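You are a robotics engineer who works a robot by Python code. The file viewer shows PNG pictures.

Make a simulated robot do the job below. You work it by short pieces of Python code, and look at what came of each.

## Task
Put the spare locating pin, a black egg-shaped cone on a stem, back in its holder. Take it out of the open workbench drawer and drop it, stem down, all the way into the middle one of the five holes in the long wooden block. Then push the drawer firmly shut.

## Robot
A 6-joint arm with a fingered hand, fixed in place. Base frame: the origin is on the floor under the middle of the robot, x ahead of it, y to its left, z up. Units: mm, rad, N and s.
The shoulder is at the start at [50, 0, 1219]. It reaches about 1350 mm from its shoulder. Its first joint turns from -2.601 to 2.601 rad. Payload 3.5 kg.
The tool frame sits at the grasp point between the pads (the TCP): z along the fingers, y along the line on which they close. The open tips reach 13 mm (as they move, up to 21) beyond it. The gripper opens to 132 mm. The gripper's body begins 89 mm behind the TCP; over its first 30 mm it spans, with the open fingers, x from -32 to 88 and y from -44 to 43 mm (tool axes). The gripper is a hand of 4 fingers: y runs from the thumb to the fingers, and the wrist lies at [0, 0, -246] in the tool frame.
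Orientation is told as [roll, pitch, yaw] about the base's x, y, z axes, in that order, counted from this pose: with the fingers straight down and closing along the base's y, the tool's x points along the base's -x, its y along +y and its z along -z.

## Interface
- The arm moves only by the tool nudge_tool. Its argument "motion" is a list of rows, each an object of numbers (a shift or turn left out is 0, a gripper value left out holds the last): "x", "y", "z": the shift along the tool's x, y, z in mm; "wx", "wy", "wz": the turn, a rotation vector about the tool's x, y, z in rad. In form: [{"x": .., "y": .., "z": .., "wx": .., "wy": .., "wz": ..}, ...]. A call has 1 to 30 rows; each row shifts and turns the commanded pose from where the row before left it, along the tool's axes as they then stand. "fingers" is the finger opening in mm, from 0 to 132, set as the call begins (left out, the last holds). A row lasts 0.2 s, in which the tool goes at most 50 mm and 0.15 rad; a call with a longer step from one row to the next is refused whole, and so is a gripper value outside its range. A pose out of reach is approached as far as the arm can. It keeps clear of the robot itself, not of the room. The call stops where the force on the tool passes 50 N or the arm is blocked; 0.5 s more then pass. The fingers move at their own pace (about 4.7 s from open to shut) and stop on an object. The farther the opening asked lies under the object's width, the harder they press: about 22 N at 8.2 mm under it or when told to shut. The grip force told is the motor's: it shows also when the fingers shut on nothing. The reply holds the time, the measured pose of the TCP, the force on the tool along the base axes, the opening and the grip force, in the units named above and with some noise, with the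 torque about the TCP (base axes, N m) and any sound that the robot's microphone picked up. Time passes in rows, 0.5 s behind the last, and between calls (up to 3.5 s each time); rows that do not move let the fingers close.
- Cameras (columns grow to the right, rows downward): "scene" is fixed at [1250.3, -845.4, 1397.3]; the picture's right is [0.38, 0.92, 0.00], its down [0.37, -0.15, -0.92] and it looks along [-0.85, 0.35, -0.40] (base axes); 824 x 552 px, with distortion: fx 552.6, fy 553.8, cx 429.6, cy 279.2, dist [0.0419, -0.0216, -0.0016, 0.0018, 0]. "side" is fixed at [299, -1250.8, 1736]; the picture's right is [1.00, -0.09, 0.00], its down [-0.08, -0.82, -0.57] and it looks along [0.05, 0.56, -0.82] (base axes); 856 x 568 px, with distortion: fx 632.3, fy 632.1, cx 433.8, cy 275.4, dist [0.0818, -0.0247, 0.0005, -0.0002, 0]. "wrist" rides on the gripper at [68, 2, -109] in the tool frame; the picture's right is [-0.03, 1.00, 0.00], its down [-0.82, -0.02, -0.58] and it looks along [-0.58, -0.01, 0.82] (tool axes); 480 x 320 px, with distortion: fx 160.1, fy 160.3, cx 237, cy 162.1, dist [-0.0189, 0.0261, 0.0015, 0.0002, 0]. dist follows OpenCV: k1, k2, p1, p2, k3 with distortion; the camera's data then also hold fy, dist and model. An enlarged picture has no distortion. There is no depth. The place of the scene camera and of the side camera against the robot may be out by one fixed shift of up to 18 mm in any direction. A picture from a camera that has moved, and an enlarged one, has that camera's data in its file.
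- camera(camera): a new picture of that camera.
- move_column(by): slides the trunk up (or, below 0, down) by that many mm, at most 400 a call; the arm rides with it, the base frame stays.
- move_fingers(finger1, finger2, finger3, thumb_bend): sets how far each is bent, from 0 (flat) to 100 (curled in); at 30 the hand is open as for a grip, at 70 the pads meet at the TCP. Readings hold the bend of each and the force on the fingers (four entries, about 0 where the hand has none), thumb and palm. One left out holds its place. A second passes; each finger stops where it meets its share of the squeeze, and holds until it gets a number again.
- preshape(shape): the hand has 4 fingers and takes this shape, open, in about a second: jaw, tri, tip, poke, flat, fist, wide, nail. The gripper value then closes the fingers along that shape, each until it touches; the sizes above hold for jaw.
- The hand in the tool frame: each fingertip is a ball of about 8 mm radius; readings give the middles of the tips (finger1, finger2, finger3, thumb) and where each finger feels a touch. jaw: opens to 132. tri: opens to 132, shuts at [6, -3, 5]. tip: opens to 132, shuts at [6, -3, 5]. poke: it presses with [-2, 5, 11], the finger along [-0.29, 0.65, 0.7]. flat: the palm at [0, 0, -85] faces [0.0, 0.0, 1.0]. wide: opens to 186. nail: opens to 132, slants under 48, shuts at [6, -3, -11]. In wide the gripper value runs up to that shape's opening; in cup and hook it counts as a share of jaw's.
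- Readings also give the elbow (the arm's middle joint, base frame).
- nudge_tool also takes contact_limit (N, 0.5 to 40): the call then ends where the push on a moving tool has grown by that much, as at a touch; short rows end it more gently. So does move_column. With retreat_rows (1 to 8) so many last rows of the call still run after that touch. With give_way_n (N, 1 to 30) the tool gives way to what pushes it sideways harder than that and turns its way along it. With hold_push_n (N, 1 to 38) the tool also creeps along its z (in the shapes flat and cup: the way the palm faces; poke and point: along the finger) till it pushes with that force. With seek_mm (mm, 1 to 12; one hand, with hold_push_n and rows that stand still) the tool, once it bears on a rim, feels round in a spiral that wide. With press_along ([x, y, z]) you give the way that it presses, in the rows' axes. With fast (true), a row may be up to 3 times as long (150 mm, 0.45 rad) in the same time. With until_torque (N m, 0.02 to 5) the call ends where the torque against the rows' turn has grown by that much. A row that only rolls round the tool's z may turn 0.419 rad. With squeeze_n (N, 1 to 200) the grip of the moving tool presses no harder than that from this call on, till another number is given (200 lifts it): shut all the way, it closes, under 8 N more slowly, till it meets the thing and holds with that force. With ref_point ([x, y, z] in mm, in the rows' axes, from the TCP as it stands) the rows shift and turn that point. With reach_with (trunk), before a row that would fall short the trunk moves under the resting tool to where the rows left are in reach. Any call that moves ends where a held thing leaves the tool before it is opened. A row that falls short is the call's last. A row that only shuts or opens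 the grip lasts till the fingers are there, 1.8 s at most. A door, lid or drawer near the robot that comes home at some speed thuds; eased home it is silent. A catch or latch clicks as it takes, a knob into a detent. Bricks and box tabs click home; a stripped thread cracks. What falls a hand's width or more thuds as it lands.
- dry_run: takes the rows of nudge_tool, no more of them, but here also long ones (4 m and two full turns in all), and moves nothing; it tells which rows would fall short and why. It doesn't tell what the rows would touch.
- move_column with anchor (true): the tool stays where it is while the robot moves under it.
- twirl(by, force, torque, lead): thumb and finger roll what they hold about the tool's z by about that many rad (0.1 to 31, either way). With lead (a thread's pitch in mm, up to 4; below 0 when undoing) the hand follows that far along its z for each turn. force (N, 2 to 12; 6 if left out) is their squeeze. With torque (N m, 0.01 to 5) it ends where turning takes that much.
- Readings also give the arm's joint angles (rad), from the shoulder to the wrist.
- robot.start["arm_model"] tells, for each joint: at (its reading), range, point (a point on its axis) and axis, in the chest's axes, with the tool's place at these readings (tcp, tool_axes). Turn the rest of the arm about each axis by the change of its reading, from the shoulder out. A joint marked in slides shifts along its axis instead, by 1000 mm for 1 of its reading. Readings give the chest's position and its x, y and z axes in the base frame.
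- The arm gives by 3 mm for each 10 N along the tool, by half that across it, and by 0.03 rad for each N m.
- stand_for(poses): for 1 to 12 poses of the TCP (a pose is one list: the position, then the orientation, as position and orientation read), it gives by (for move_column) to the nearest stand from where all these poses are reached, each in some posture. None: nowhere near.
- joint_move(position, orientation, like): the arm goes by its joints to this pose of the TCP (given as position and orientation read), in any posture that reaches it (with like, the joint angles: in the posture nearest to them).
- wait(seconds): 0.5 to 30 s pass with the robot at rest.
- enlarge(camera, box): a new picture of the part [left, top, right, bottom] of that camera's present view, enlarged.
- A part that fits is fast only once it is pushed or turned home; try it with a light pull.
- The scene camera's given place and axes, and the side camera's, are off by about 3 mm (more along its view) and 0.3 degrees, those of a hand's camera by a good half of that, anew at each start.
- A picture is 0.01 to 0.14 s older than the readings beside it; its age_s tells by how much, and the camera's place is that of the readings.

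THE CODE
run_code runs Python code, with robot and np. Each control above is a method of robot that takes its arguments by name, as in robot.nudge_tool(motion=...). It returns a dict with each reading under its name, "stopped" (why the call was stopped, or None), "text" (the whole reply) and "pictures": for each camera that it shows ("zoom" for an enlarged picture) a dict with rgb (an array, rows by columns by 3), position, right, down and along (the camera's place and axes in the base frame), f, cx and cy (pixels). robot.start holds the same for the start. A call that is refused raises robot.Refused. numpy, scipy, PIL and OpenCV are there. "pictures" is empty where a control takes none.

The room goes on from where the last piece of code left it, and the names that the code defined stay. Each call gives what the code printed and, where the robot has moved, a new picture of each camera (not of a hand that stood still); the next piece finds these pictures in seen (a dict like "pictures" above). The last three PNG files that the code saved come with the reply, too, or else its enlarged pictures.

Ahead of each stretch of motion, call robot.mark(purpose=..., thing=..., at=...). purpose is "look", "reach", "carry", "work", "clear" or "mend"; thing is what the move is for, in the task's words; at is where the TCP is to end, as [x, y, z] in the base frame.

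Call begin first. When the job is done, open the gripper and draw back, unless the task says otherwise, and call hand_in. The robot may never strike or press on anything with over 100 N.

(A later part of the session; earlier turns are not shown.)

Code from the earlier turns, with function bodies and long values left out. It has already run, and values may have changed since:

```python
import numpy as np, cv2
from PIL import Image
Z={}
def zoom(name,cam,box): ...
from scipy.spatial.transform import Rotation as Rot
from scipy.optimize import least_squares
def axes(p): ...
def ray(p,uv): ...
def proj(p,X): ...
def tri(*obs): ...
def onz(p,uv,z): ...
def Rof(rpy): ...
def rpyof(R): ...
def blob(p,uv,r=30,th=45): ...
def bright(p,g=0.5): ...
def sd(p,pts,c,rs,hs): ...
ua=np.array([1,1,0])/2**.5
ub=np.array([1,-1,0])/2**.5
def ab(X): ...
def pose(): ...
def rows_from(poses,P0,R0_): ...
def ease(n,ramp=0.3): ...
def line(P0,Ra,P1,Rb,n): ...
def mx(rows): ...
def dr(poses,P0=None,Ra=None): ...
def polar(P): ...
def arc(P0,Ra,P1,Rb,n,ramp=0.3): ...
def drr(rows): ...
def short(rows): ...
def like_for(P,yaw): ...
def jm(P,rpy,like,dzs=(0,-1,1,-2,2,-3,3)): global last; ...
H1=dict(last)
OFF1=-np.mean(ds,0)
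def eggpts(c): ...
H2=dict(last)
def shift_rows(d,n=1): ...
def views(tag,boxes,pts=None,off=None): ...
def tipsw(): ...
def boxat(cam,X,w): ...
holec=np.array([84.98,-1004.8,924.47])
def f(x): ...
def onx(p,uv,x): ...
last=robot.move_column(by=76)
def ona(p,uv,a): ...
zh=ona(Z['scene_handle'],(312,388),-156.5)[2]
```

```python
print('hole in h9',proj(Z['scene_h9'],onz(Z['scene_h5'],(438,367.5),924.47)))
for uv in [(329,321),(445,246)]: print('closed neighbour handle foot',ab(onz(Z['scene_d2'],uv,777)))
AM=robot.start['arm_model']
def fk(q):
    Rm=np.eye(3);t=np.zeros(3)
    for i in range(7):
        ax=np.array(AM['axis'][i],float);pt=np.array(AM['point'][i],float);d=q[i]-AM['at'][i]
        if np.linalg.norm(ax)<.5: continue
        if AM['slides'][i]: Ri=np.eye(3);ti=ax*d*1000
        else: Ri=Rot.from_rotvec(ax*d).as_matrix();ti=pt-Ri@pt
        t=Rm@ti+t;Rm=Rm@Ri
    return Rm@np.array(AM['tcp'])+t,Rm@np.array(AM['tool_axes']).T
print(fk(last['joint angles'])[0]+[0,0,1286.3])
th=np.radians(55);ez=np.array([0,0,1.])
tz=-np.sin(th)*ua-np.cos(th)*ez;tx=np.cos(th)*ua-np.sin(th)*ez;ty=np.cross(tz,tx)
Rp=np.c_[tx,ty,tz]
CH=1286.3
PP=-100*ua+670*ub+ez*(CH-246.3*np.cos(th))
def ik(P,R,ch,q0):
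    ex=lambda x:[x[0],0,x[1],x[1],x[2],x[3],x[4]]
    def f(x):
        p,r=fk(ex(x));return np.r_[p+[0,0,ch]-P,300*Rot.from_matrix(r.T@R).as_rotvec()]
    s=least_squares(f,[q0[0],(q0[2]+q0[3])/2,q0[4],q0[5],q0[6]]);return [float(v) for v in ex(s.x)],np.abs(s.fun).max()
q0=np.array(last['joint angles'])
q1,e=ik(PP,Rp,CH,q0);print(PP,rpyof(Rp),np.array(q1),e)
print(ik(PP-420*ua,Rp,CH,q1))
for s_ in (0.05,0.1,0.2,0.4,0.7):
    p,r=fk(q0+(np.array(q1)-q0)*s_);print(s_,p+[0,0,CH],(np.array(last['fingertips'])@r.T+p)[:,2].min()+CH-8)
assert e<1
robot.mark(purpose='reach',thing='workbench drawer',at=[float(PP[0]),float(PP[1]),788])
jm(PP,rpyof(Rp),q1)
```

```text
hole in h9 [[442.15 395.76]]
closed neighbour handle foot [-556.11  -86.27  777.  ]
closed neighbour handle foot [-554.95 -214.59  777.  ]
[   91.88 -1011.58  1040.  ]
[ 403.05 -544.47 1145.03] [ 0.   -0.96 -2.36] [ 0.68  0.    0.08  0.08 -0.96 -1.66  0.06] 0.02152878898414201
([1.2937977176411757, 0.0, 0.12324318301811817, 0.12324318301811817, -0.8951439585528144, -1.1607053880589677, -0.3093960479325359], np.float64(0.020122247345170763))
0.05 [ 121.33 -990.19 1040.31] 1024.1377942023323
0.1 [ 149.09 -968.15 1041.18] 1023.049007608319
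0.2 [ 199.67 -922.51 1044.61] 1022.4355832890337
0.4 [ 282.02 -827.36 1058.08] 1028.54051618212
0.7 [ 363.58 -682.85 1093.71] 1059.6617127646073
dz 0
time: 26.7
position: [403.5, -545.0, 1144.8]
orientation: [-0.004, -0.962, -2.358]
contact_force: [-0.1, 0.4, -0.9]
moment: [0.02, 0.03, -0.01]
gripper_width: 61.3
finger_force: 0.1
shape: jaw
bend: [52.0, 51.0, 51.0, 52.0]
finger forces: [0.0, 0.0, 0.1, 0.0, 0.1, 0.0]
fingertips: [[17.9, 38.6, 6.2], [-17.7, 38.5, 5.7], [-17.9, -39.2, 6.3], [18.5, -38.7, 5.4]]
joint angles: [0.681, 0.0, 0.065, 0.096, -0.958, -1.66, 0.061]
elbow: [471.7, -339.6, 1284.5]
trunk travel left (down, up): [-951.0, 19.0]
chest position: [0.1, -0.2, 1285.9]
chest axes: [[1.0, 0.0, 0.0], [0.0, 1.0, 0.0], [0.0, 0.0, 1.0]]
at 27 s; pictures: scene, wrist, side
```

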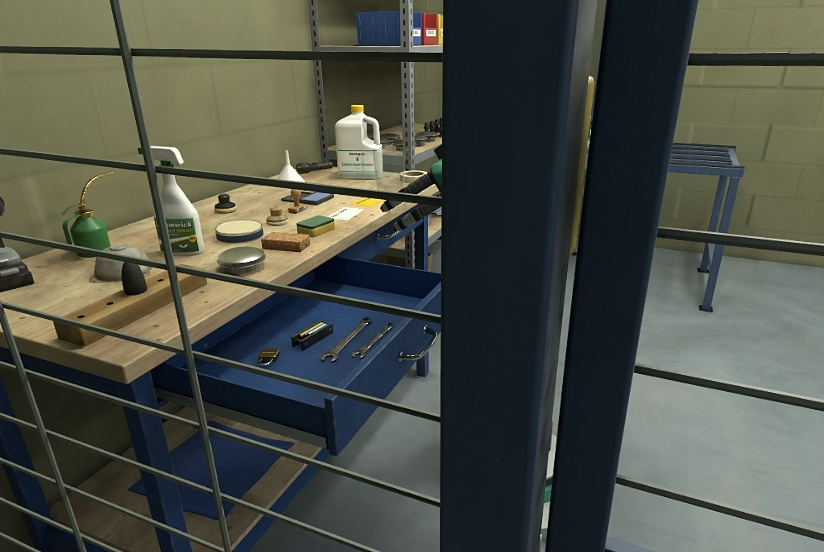

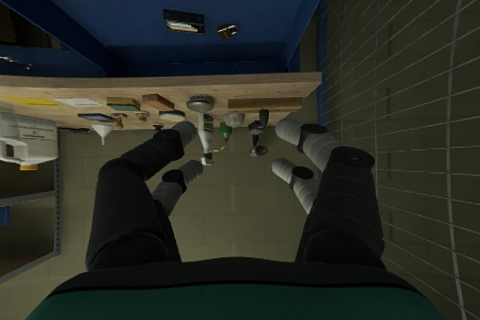

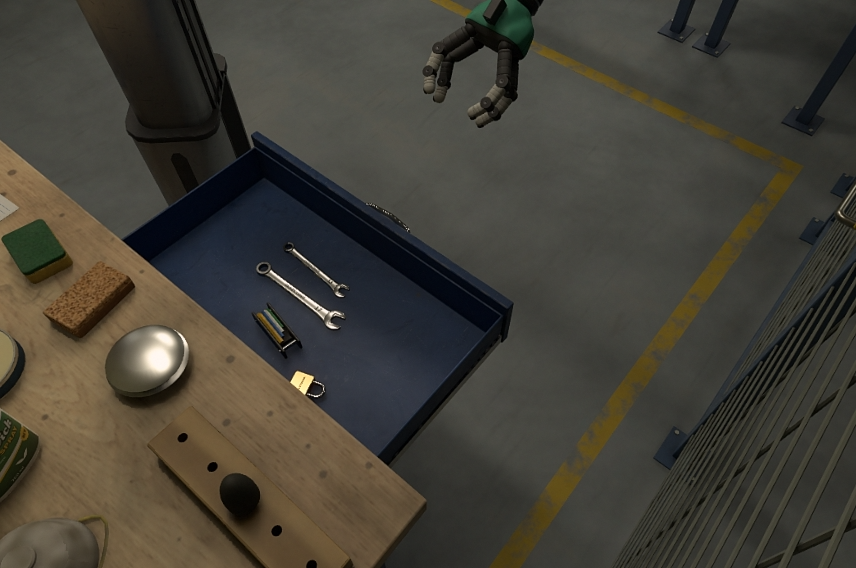

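```python
P1=np.array(H1['position']);R1=Rof(H1['orientation'])
X,e=tri((Z['side_h1'],(453,241)),(Z['scene_h1'],(156,39)));print('box corner',R1.T@(X+OFF1-P1),e)
P1=np.array(H2['position']);R1=Rof(H2['orientation'])
X,e=tri((Z['side_h2'],(457,290)),(Z['scene_h2'],(190,98)));print('box corner',R1.T@(X+OFF1-P1),e)
def onb(p,uv,b):
    o,d=ray(p,uv);return o+d*(b-o@ub)/(d@ub)
for b in (842,846): print('leg inner front edge',ab(onb(Z['scene_leg'],(297,286),b)),ab(onb(Z['scene_leg'],(345,490),b)))
print('table corner',ab(ona(Z['scene_leg'],(132,172),-501)),ab(ona(Z['scene_leg'],(153,266),-501)))
for z in (727.5,725): print('neighbour panel bottom',ab(onz(Z['scene_d2'],(638,217),z)),ab(onz(Z['scene_d2'],(262,484),z)))
```

```text
box corner [ -53.26    6.87 -104.09] [0.09, 0.09]
box corner [ -52.85    6.2  -106.13] [0.54, 0.54]
leg inner front edge [-568.63  842.    761.89] [-568.84  842.    671.44]
leg inner front edge [-563.29  846.    765.86] [-563.49  846.    675.98]
table corner [-501.    938.45  883.42] [-501.    939.5   849.54]
neighbour panel bottom [-542.79 -440.74  727.5 ] [-544.3     9.21  727.5 ]
neighbour panel bottom [-545.88 -447.92  725.  ] [-547.4     3.71  725.  ]
at 27 s; pictures: none, as the robot has not moved
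```

```python
robot.mark(purpose='reach',thing='workbench drawer',at=[403,-544.5,768])
last=robot.preshape(shape='fist');print(last['text'])
last=robot.move_column(by=-377);print(last['text'])
def push_rows(steps,dz=0):
    return [dict(zip('xyz',map(float,Rp.T@(-ua*s+ez*dz)))) for s in steps]
steps=np.diff(np.r_[0,ease(26,0.35)])*390
print(steps)
for dz in (0,-0.1,0.1): print(dz,drr(push_rows(steps,dz)))
P,R=pose();views('h10',{'side':boxat('side',P-OFF1+[20,20,20],200)})
```

```text
time: 28.3
position: [403.3, -545.5, 1144.7]
orientation: [-0.006, -0.959, -2.353]
contact_force: [0.0, -0.9, 0.2]
moment: [0.0, -0.02, 0.0]
gripper_width: 0.0
finger_force: 0.0
shape: fist
bend: [73.0, 70.0, 71.0, 66.0]
finger forces: [0.0, 0.0, 0.1, 0.0, 0.0, 0.0]
fingertips: [[17.8, -3.5, 7.3], [-18.6, 5.0, 9.0], [-18.1, -3.4, 8.3], [18.8, -8.5, 0.9]]
joint angles: [0.682, 0.0, 0.065, 0.096, -0.958, -1.662, 0.059]
elbow: [469.7, -338.3, 1284.6]
trunk travel left (down, up): [-951.0, 19.0]
chest position: [0.1, -0.3, 1285.9]
chest axes: [[1.0, 0.0, 0.0], [0.0, 1.0, 0.0], [0.0, 0.0, 1.0]]
time: 33.1
position: [403.0, -544.2, 767.4]
orientation: [-0.006, -0.959, -2.353]
contact_force: [0.0, -0.1, -0.1]
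moment: [0.02, 0.02, 0.0]
gripper_width: 0.0
finger_force: 0.2
shape: fist
bend: [78.0, 95.0, 100.0, 40.0]
finger forces: [0.0, 0.1, 0.0, 0.1, 0.0, 0.0]
fingertips: [[18.0, -10.9, -0.1], [-17.9, -13.3, -39.0], [-17.9, 9.8, -92.8], [19.3, -18.5, -2.5]]
joint angles: [0.681, 0.0, 0.065, 0.096, -0.956, -1.662, 0.059]
elbow: [468.8, -340.9, 910.6]
trunk travel left (down, up): [-574.0, 396.0]
chest position: [-1.4, 0.1, 909.3]
chest axes: [[1.0, 0.0, 0.0], [0.0, 1.0, 0.0], [0.0, 0.0, 1.0]]
[ 1.73  5.15  8.41 11.42 14.09 16.34 18.11 19.34 19.99 20.1  20.1  20.1  20.1  20.1  20.1  20.1  20.1  19.99 19.34 18.11 16.34 14.09 11.42  8.41  5.15  1.73]
0 ['every row is in reach', 'fingertips at the last pose, as now bent (base frame): [[127.0, -805.0, 753.0], [133.0, -796.0, 805.0], [181.0, -781.0, 836.0], [123.0, -797.0, 754.0]]']
-0.1 ['every row is in reach', 'fingertips at the last pose, as now bent (base frame): [[127.0, -805.0, 751.0], [134.0, -795.0, 802.0], [181.0, -780.0, 833.0], [124.0, -797.0, 751.0]]']
0.1 ['would fall short: row 16 (row 16: short by 10.0 mm and 0.0 rad; no clear posture reaches the last pose from here; it does with the tool turned by [0.105, 0.105, -0.209] rad about the base axes; with reach_with the robot looks for a place from which the rows are in reach)', 'fingertips at the last pose, as now bent (base frame): [[127.0, -805.0, 756.0], [133.0, -796.0, 808.0], [181.0, -781.0, 839.0], [123.0, -797.0, 757.0]]']
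at 33 s; pictures: scene, wrist, side, side_h10.png
```

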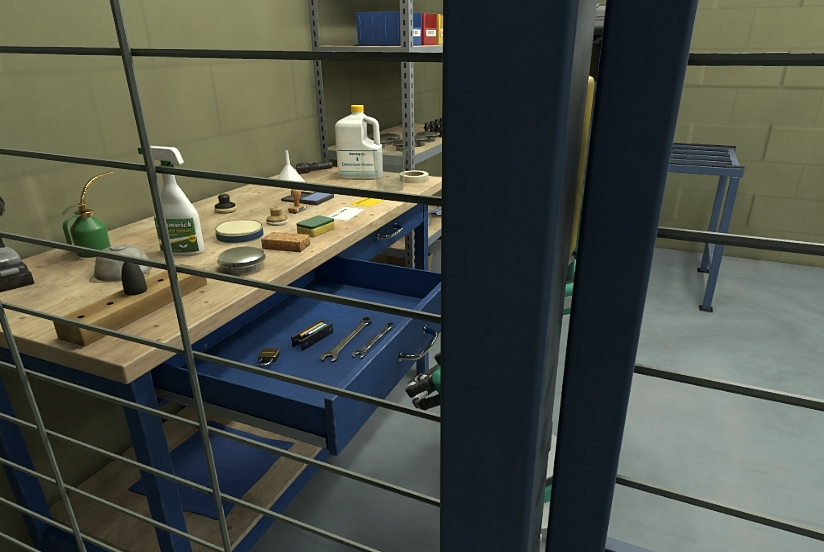

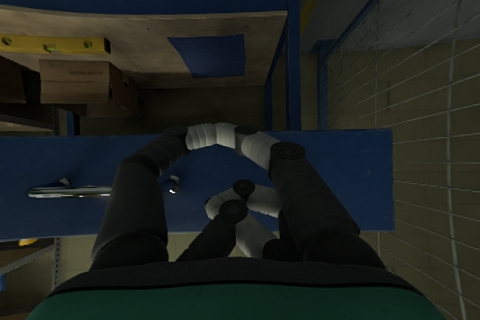

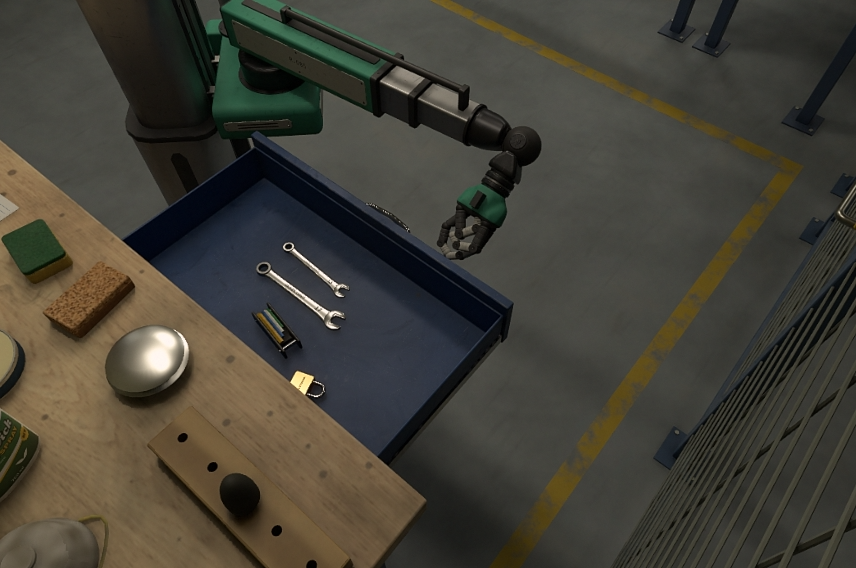

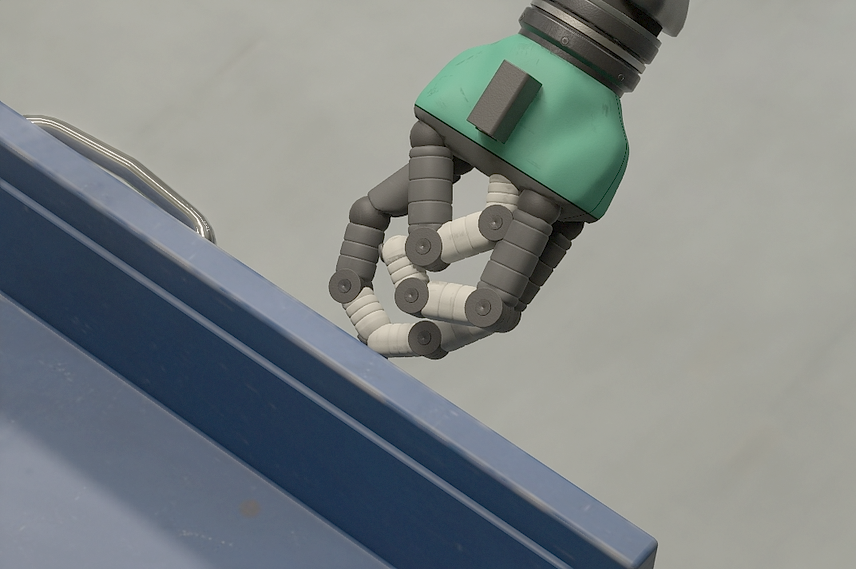

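```python
robot.mark(purpose='reach',thing='workbench drawer',at=[384,-563.5,768])
last=robot.preshape(shape='flat');print(last['text'])
P,R=pose();print([ab(t) for t in tipsw()])
print(drr([{'x':0}]))
views('h11',{'side':boxat('side',P-OFF1+[20,20,20],200)})
```

```text
time: 34.0
position: [403.0, -544.3, 767.3]
orientation: [-0.006, -0.959, -2.353]
contact_force: [-0.8, 0.5, -0.6]
moment: [0.01, -0.05, 0.01]
gripper_width: 0.0
finger_force: 0.1
shape: flat
bend: [53.0, 60.0, 74.0, 32.0]
finger forces: [0.1, 0.1, 0.1, 0.0, 0.0, 0.0]
fingertips: [[17.9, 30.2, 16.1], [-18.0, 21.1, 13.0], [-17.6, 4.3, 5.5], [19.3, 22.0, -1.4]]
joint angles: [0.681, 0.0, 0.063, 0.096, -0.956, -1.662, 0.059]
elbow: [468.8, -340.9, 910.6]
trunk travel left (down, up): [-574.0, 396.0]
chest position: [-1.4, 0.1, 909.3]
chest axes: [[1.0, 0.0, 0.0], [0.0, 1.0, 0.0], [0.0, 0.0, 1.0]]
[array([-102.87,  699.95,  743.3 ]), array([-120.93,  690.93,  774.5 ]), array([-114.53,  674.16,  778.53]), array([-87.72, 691.81, 752.23])]
['every row is in reach', 'fingertips at the last pose, as now bent (base frame): [[422.0, -568.0, 744.0], [403.0, -574.0, 775.0], [396.0, -557.0, 780.0], [427.0, -551.0, 753.0]]']
at 34 s; pictures: scene, wrist, side, side_h11.png
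```

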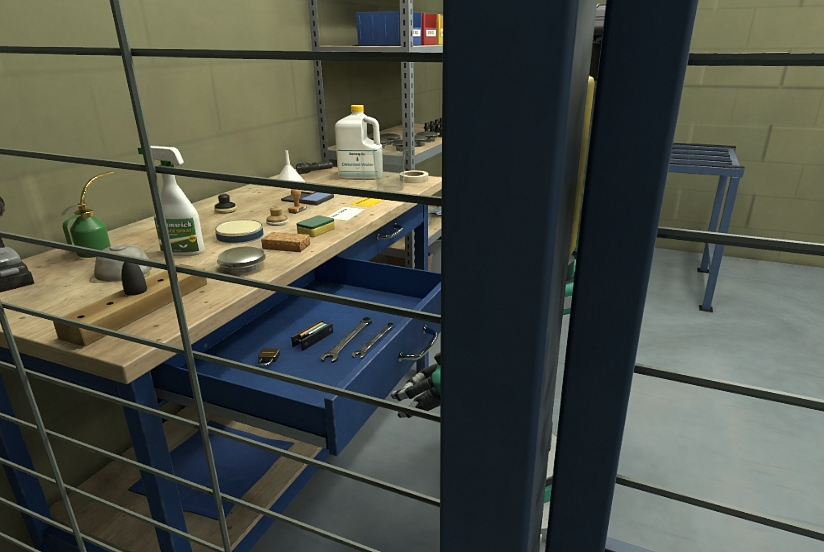

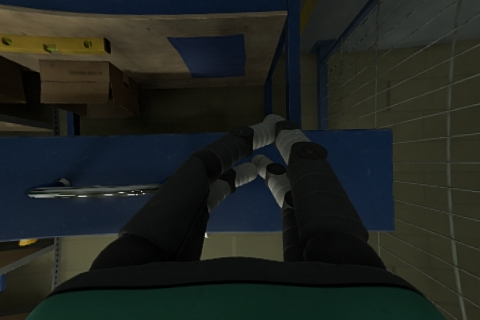

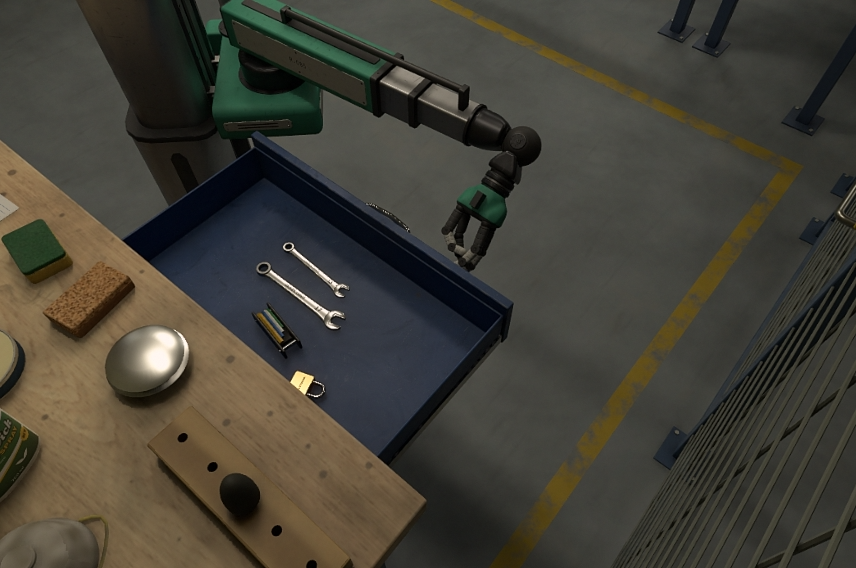

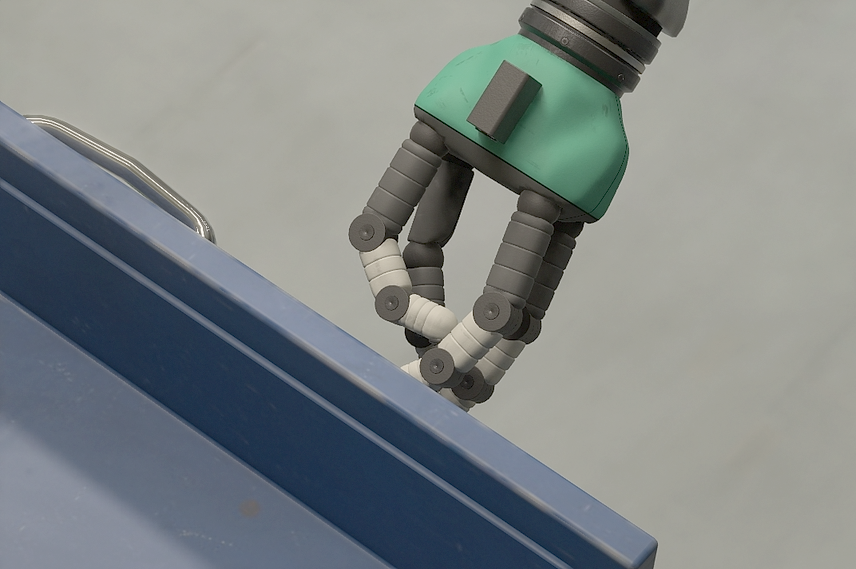

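```python
last=robot.wait(seconds=0.8);print(last['text'])
P,R=pose();print([ab(t) for t in tipsw()])
views('h12',{'side':boxat('side',P-OFF1+[20,20,20],200)})
```

```text
time: 34.8
position: [402.9, -544.2, 767.3]
orientation: [-0.006, -0.959, -2.353]
contact_force: [-0.3, -0.2, 0.7]
mean force: [0.08, 0.1, -0.25]
moment: [0.0, -0.01, 0.01]
gripper_width: 0.0
finger_force: 0.0
shape: flat
bend: [50.0, 64.0, 64.0, 33.0]
finger forces: [0.0, 0.0, 0.0, 0.0, 0.0, 0.0]
fingertips: [[18.0, 32.7, 16.7], [-18.5, 11.9, 12.8], [-17.2, -11.0, 13.7], [18.7, 21.0, -0.4]]
joint angles: [0.681, 0.0, 0.063, 0.096, -0.956, -1.662, 0.059]
elbow: [468.8, -340.9, 910.6]
trunk travel left (down, up): [-574.0, 396.0]
chest position: [-1.4, 0.1, 909.3]
chest axes: [[1.0, 0.0, 0.0], [0.0, 1.0, 0.0], [0.0, 0.0, 1.0]]
[array([-103.3 ,  702.31,  742.86]), array([-121.04,  681.59,  775.05]), array([-120.99,  658.69,  773.55]), array([-88.88, 690.67, 752.15])]
at 35 s; pictures: scene, wrist, side, side_h12.png
```

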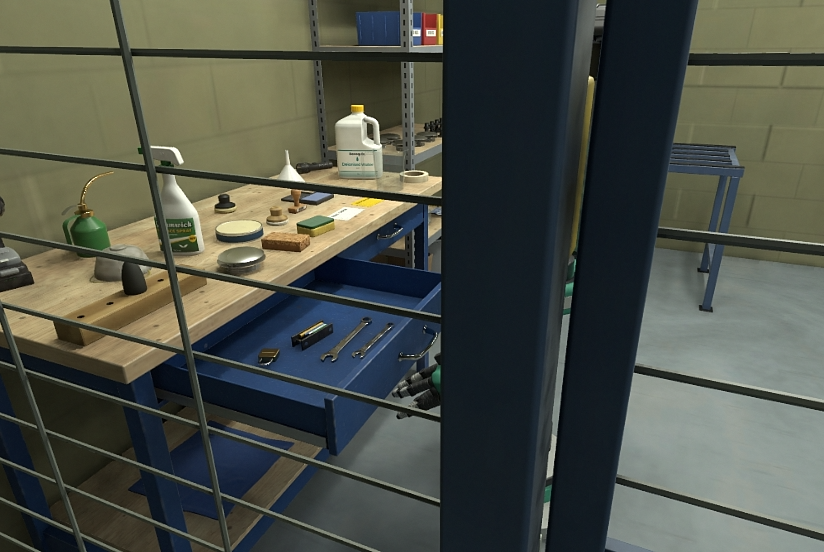

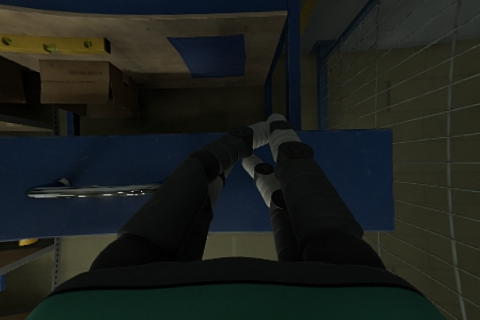

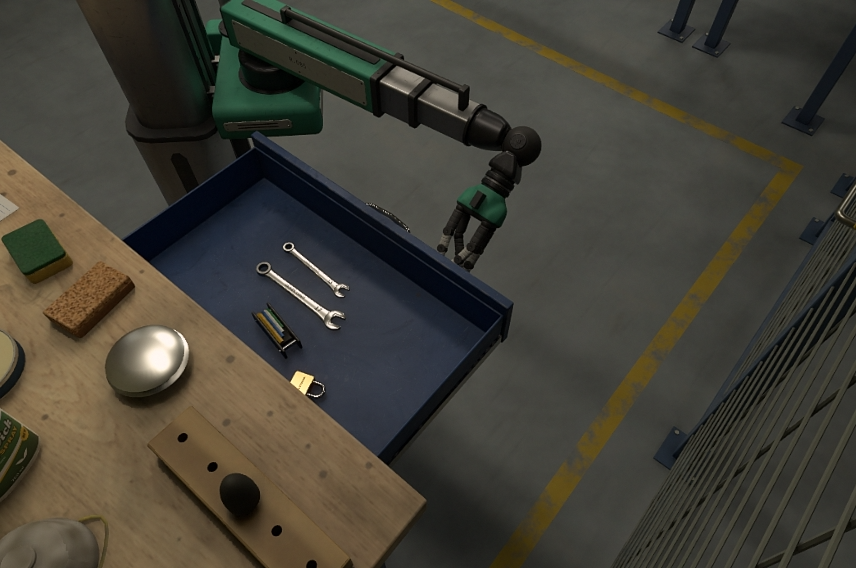

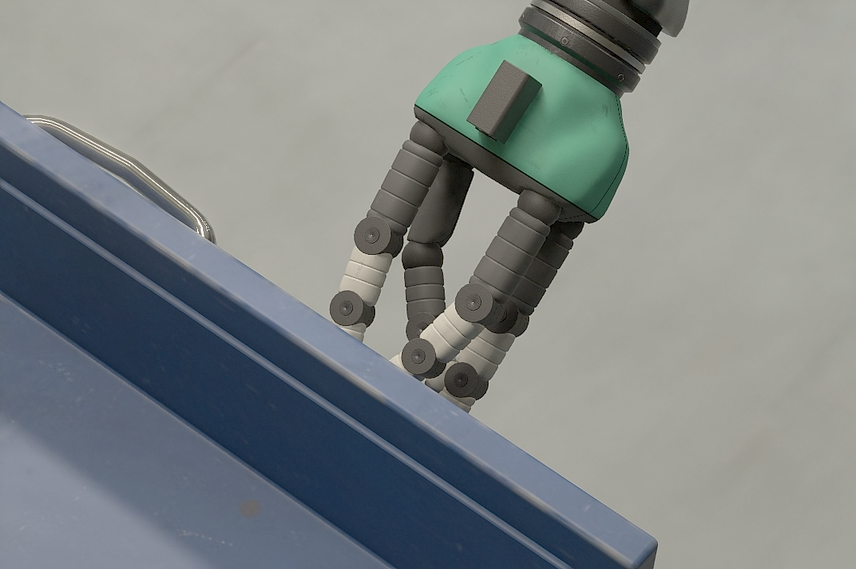

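```python
steps=[3,6,8,8,8,10,13,16]+[18]*14+[17,15,13,10,7,5]
print(sum(steps),len(steps))
rows=push_rows(steps,-0.05);print(drr(rows))
E=PP-425*ua
robot.mark(purpose='work',thing='workbench drawer',at=[float(E[0]),float(E[1]),767])
last=robot.nudge_tool(motion=rows);print(last['text'])
P,R=pose();print(ab(P),[ab(t) for t in tipsw()])
```

```text
391 28
['every row is in reach', 'fingertips at the last pose, as now bent (base frame): [[147.0, -847.0, 742.0], [120.0, -845.0, 774.0], [103.0, -829.0, 773.0], [149.0, -828.0, 751.0]]']
time: 40.9
position: [127.0, -820.6, 768.0]
orientation: [-0.006, -0.959, -2.353]
contact_force: [2.8, 1.2, -0.4]
moment: [-0.02, 0.0, 0.05]
gripper_width: 0.0
finger_force: 0.0
shape: flat
bend: [52.0, 65.0, 65.0, 90.0]
finger forces: [0.0, 3.5, 0.0, 0.0, 0.0, 0.0]
fingertips: [[17.7, 31.8, 15.8], [-17.5, 8.6, 13.9], [-17.4, -9.0, 13.0], [19.0, 24.7, -4.4]]
touch: [-, [-23.1, 12.2, 23.0], -, -]
joint angles: [1.257, 0.0, 0.103, 0.131, -0.906, -1.196, -0.284]
elbow: [240.7, -584.9, 908.2]
joints allow a turn about the tool's z of: [3.142, -2.618]
trunk travel left (down, up): [-574.0, 396.0]
chest position: [-1.3, 0.2, 909.3]
chest axes: [[1.0, 0.0, -0.0001], [0.0, 1.0, -0.0001], [0.0001, 0.0001, 1.0]]
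[-490.45  670.05  768.  ] [array([-493.27,  701.77,  744.33]), array([-511.89,  678.64,  774.31]), array([-511.07,  661.04,  774.81]), array([-475.98,  694.73,  754.89])]
at 41 s; pictures: scene, wrist, side
```

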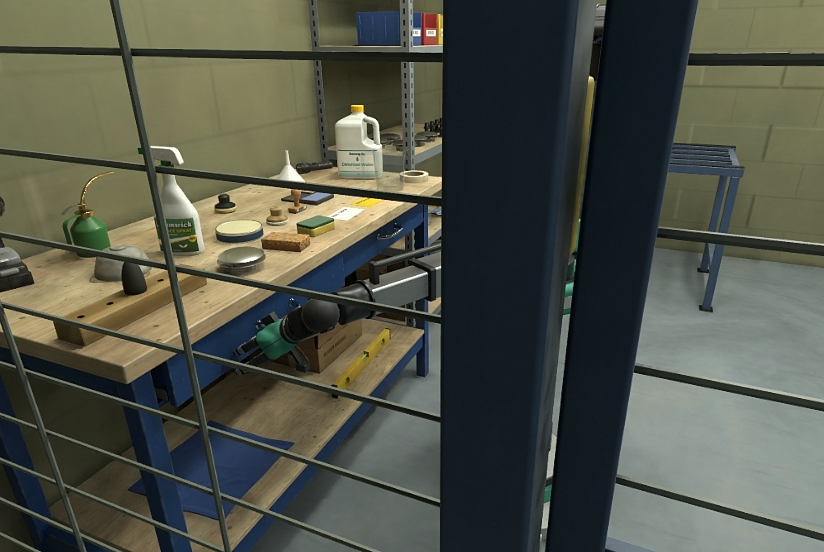

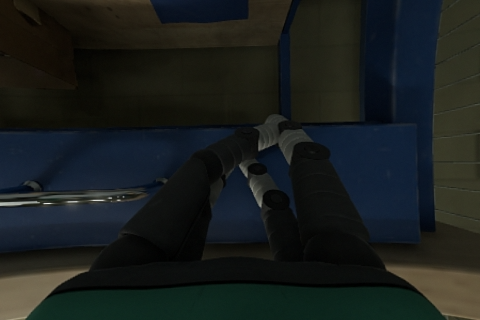

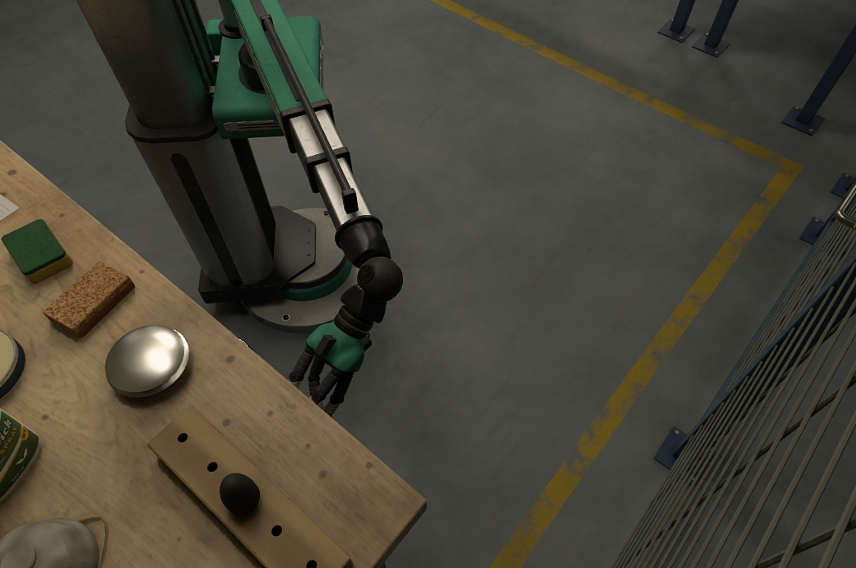

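```python
rows=push_rows([4,4,4,3,3]+[2]*15,-0.02);print(drr(rows))
last=robot.nudge_tool(motion=rows,contact_limit=24);print(last['text'])
P,R=pose();print(ab(P),[ab(t) for t in tipsw()])
views('h13',{'scene':[100,335,250,435],'wrist':[300,90,480,260]})
views('h13b',{'scene':[290,220,410,300]})
```

```text
['every row is in reach', 'fingertips at the last pose, as now bent (base frame): [[114.0, -879.0, 743.0], [84.0, -876.0, 773.0], [72.0, -863.0, 773.0], [121.0, -862.0, 753.0]]']
time: 45.4
position: [101.7, -843.5, 767.7]
orientation: [-0.005, -0.955, -2.356]
contact_force: [3.4, 2.8, 1.4]
moment: [-0.03, 0.01, -0.03]
gripper_width: 0.0
finger_force: 0.0
shape: flat
bend: [52.0, 64.0, 64.0, 90.0]
finger forces: [0.0, 1.8, 3.1, 0.0, 0.0, 0.1]
fingertips: [[17.8, 33.6, 15.0], [-18.2, 9.6, 14.0], [-18.2, -10.1, 14.0], [18.7, 26.0, -5.1]]
touch: [-, [-22.7, 12.7, 21.7], [-23.4, -13.3, 22.8], -]
joint angles: [1.299, 0.0, 0.11, 0.14, -0.894, -1.161, -0.314]
elbow: [218.6, -608.3, 907.0]
joints allow a turn about the tool's z of: [3.316, -2.618]
trunk travel left (down, up): [-574.0, 396.0]
chest position: [-1.3, 0.3, 909.3]
chest axes: [[1.0, 0.0, -0.0002], [0.0, 1.0, -0.0002], [0.0002, 0.0002, 1.0]]
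heard: click
stopped in row 20: the force on the tool changed by as much as was asked; the commanded pose now lies on the row's line, as far along as the tool got
[-524.53  668.36  767.7 ] [array([-526.63,  701.88,  744.41]), array([-546.51,  677.89,  774.44]), array([-546.43,  658.19,  774.5 ]), array([-509.67,  694.38,  755.31])]
at 45 s; pictures: scene, wrist, side, scene_h13.png, wrist_h13.png, scene_h13b.png
```

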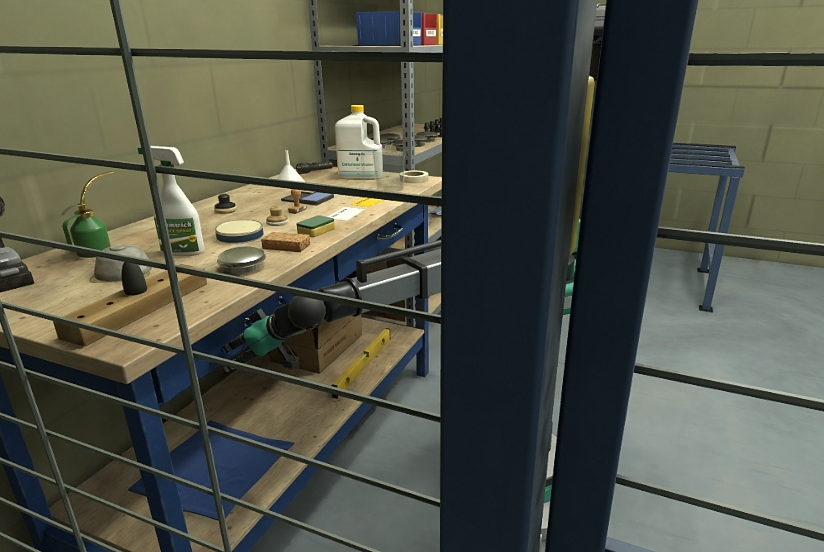

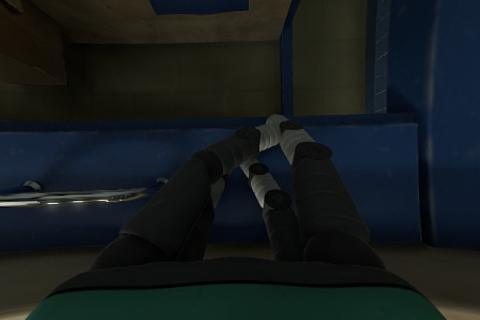

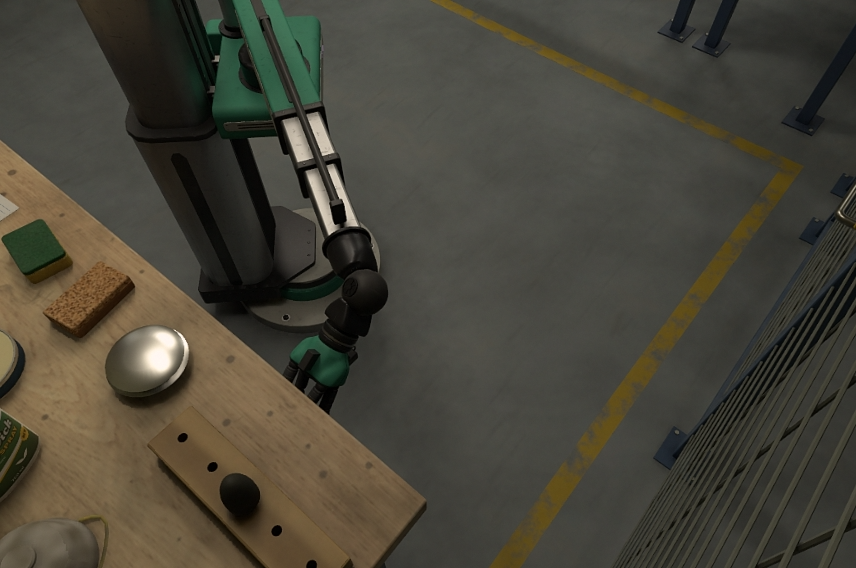

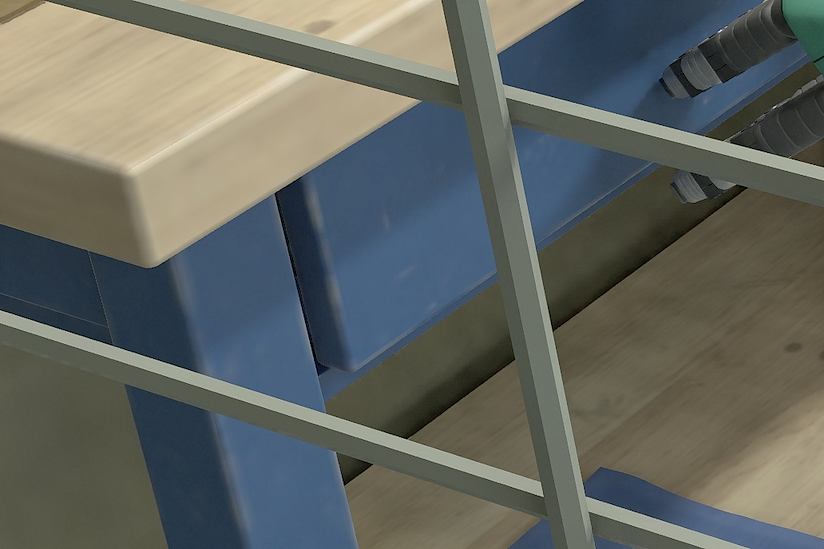

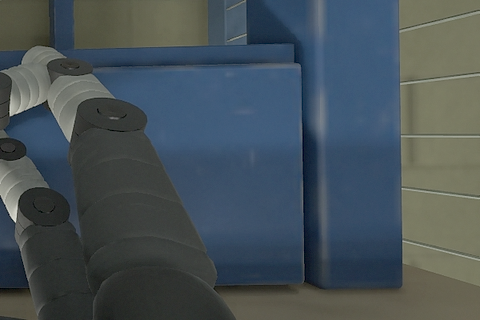

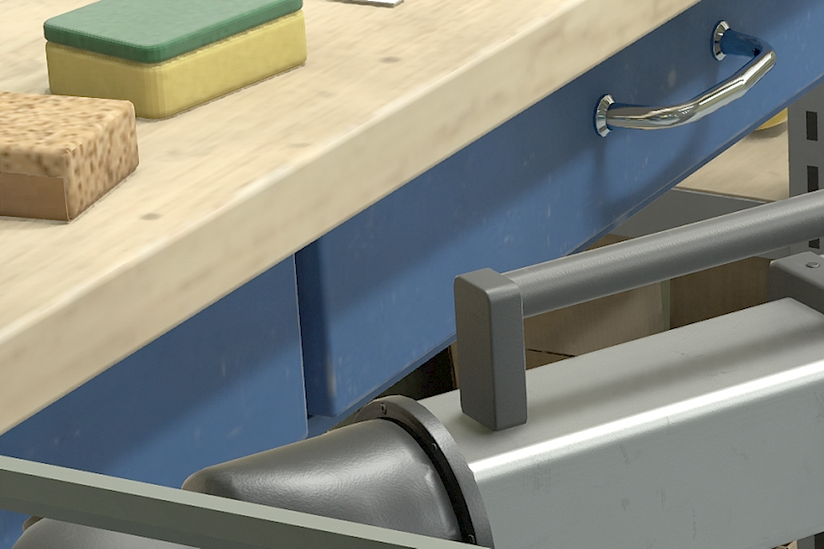

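```python
a1=[ab(onz(Z['scene_h13b'],uv,723))[0] for uv in [(307,438),(336,417),(456,335),(680,180)]]
print(a1, ab(onz(Z['scene_h13'],(353,371),723)))
if abs(a1[0]-a1[1])<3:
    E=P+130*ua
    robot.mark(purpose='clear',thing='workbench drawer',at=[float(E[0]),float(E[1]),767])
    rows=push_rows(-np.diff(np.r_[0,ease(7,0.4)])*130)
    last=robot.nudge_tool(motion=rows);print(last['text'])
    last=robot.preshape(shape='jaw');print(last['text'])
    views('h14',{'scene':[100,335,250,435],'side':[170,440,320,540]})
    views('h14b',{'scene':[60,240,210,340]})
```

```text
[np.float64(-552.8425294739379), np.float64(-553.0209349009889), np.float64(-550.8811106699319), np.float64(-547.5059685979716)] [-559.02  835.12  723.  ]
time: 47.5
position: [192.0, -753.0, 767.6]
orientation: [-0.005, -0.962, -2.354]
contact_force: [0.1, -0.6, 0.0]
moment: [-0.02, -0.01, 0.0]
gripper_width: 0.0
finger_force: 0.1
shape: flat
bend: [52.0, 64.0, 64.0, 90.0]
finger forces: [0.1, 0.0, 0.1, 0.0, 0.0, 0.0]
fingertips: [[17.7, 32.0, 14.6], [-18.2, 9.1, 13.5], [-18.1, -9.2, 14.2], [18.6, 26.0, -3.5]]
joint angles: [1.133, 0.0, 0.084, 0.112, -0.93, -1.292, -0.206]
elbow: [293.0, -516.2, 910.1]
joints allow a turn about the tool's z of: [3.142, -2.793]
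trunk travel left (down, up): [-574.0, 396.0]
chest position: [-1.4, 0.1, 909.3]
chest axes: [[1.0, 0.0, 0.0], [0.0, 1.0, 0.0], [0.0, 0.0, 1.0]]
time: 48.4
position: [192.0, -753.1, 767.6]
orientation: [-0.005, -0.962, -2.354]
contact_force: [0.9, 0.0, 0.5]
moment: [0.02, 0.01, -0.03]
gripper_width: 131.4
finger_force: 0.1
shape: jaw
bend: [26.0, 31.0, 32.0, 30.0]
finger forces: [0.1, 0.1, 0.0, 0.1, 0.0, 0.0]
fingertips: [[17.7, 76.5, 5.1], [-17.9, 71.7, 5.8], [-18.2, -70.7, 6.7], [18.3, -76.7, 6.0]]
joint angles: [1.133, 0.0, 0.084, 0.112, -0.93, -1.29, -0.208]
elbow: [293.0, -516.2, 910.1]
trunk travel left (down, up): [-574.0, 396.0]
chest position: [-1.4, 0.1, 909.3]
chest axes: [[1.0, 0.0, 0.0], [0.0, 1.0, 0.0], [0.0, 0.0, 1.0]]
at 48 s; pictures: scene, wrist, side, scene_h14.png, side_h14.png, scene_h14b.png
```

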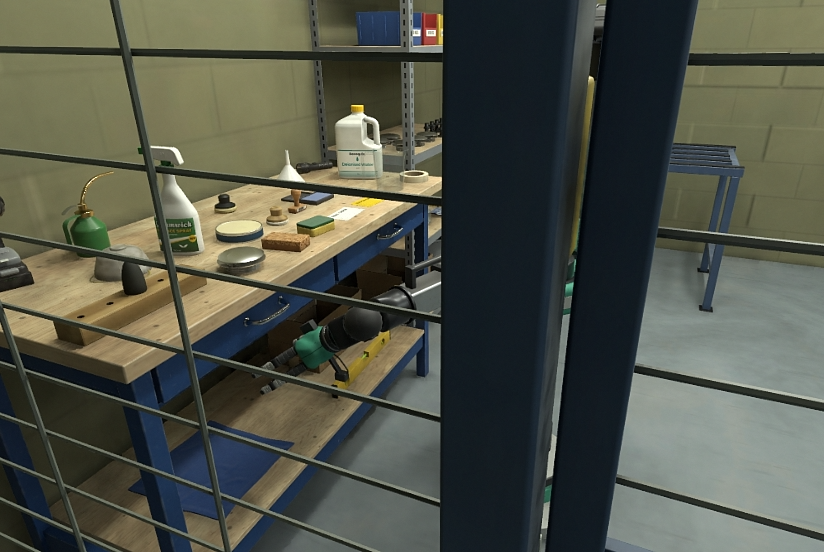

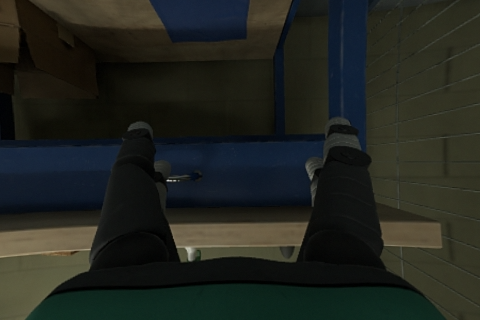

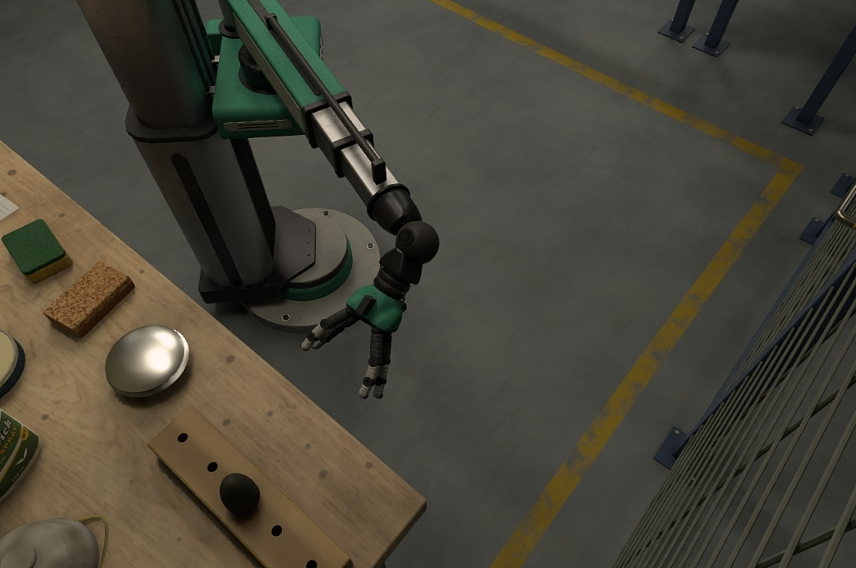

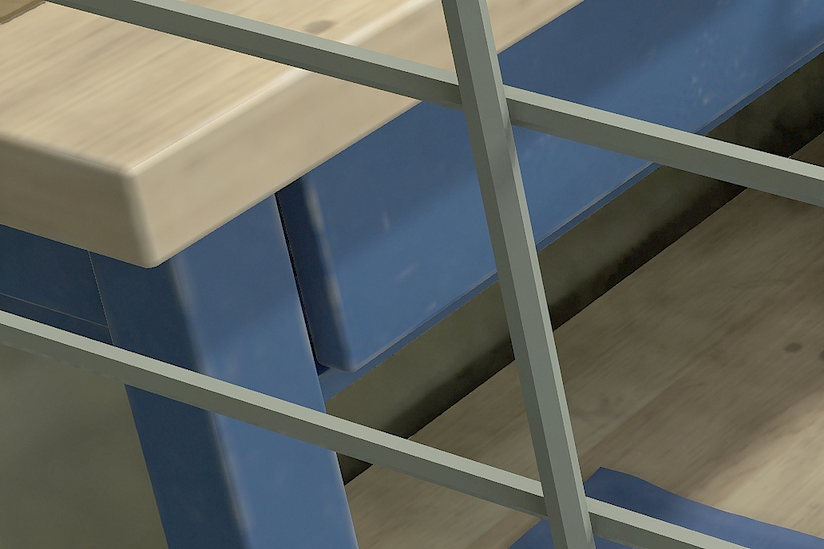

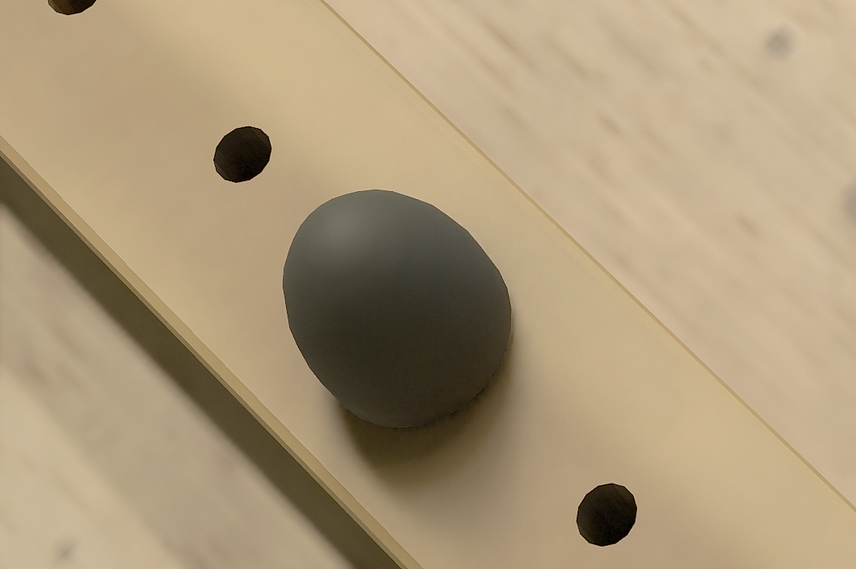

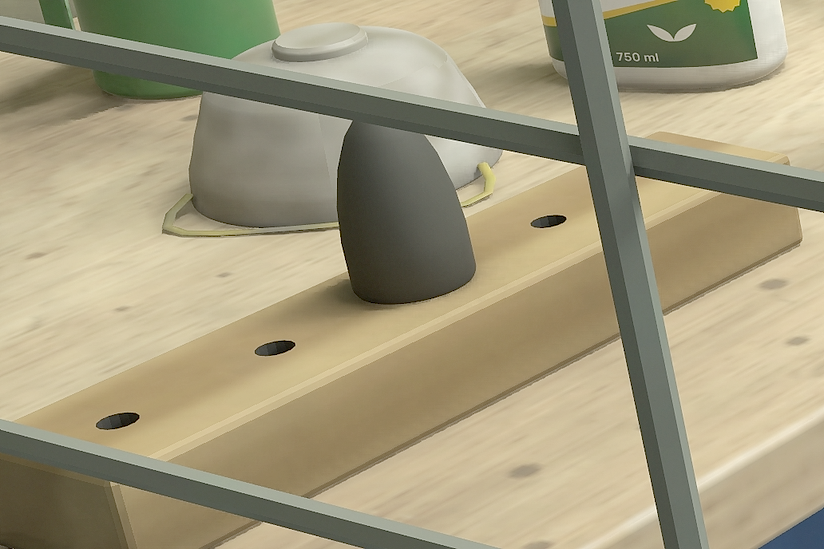

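Request:
hand_in()

```text
Handed in.
```

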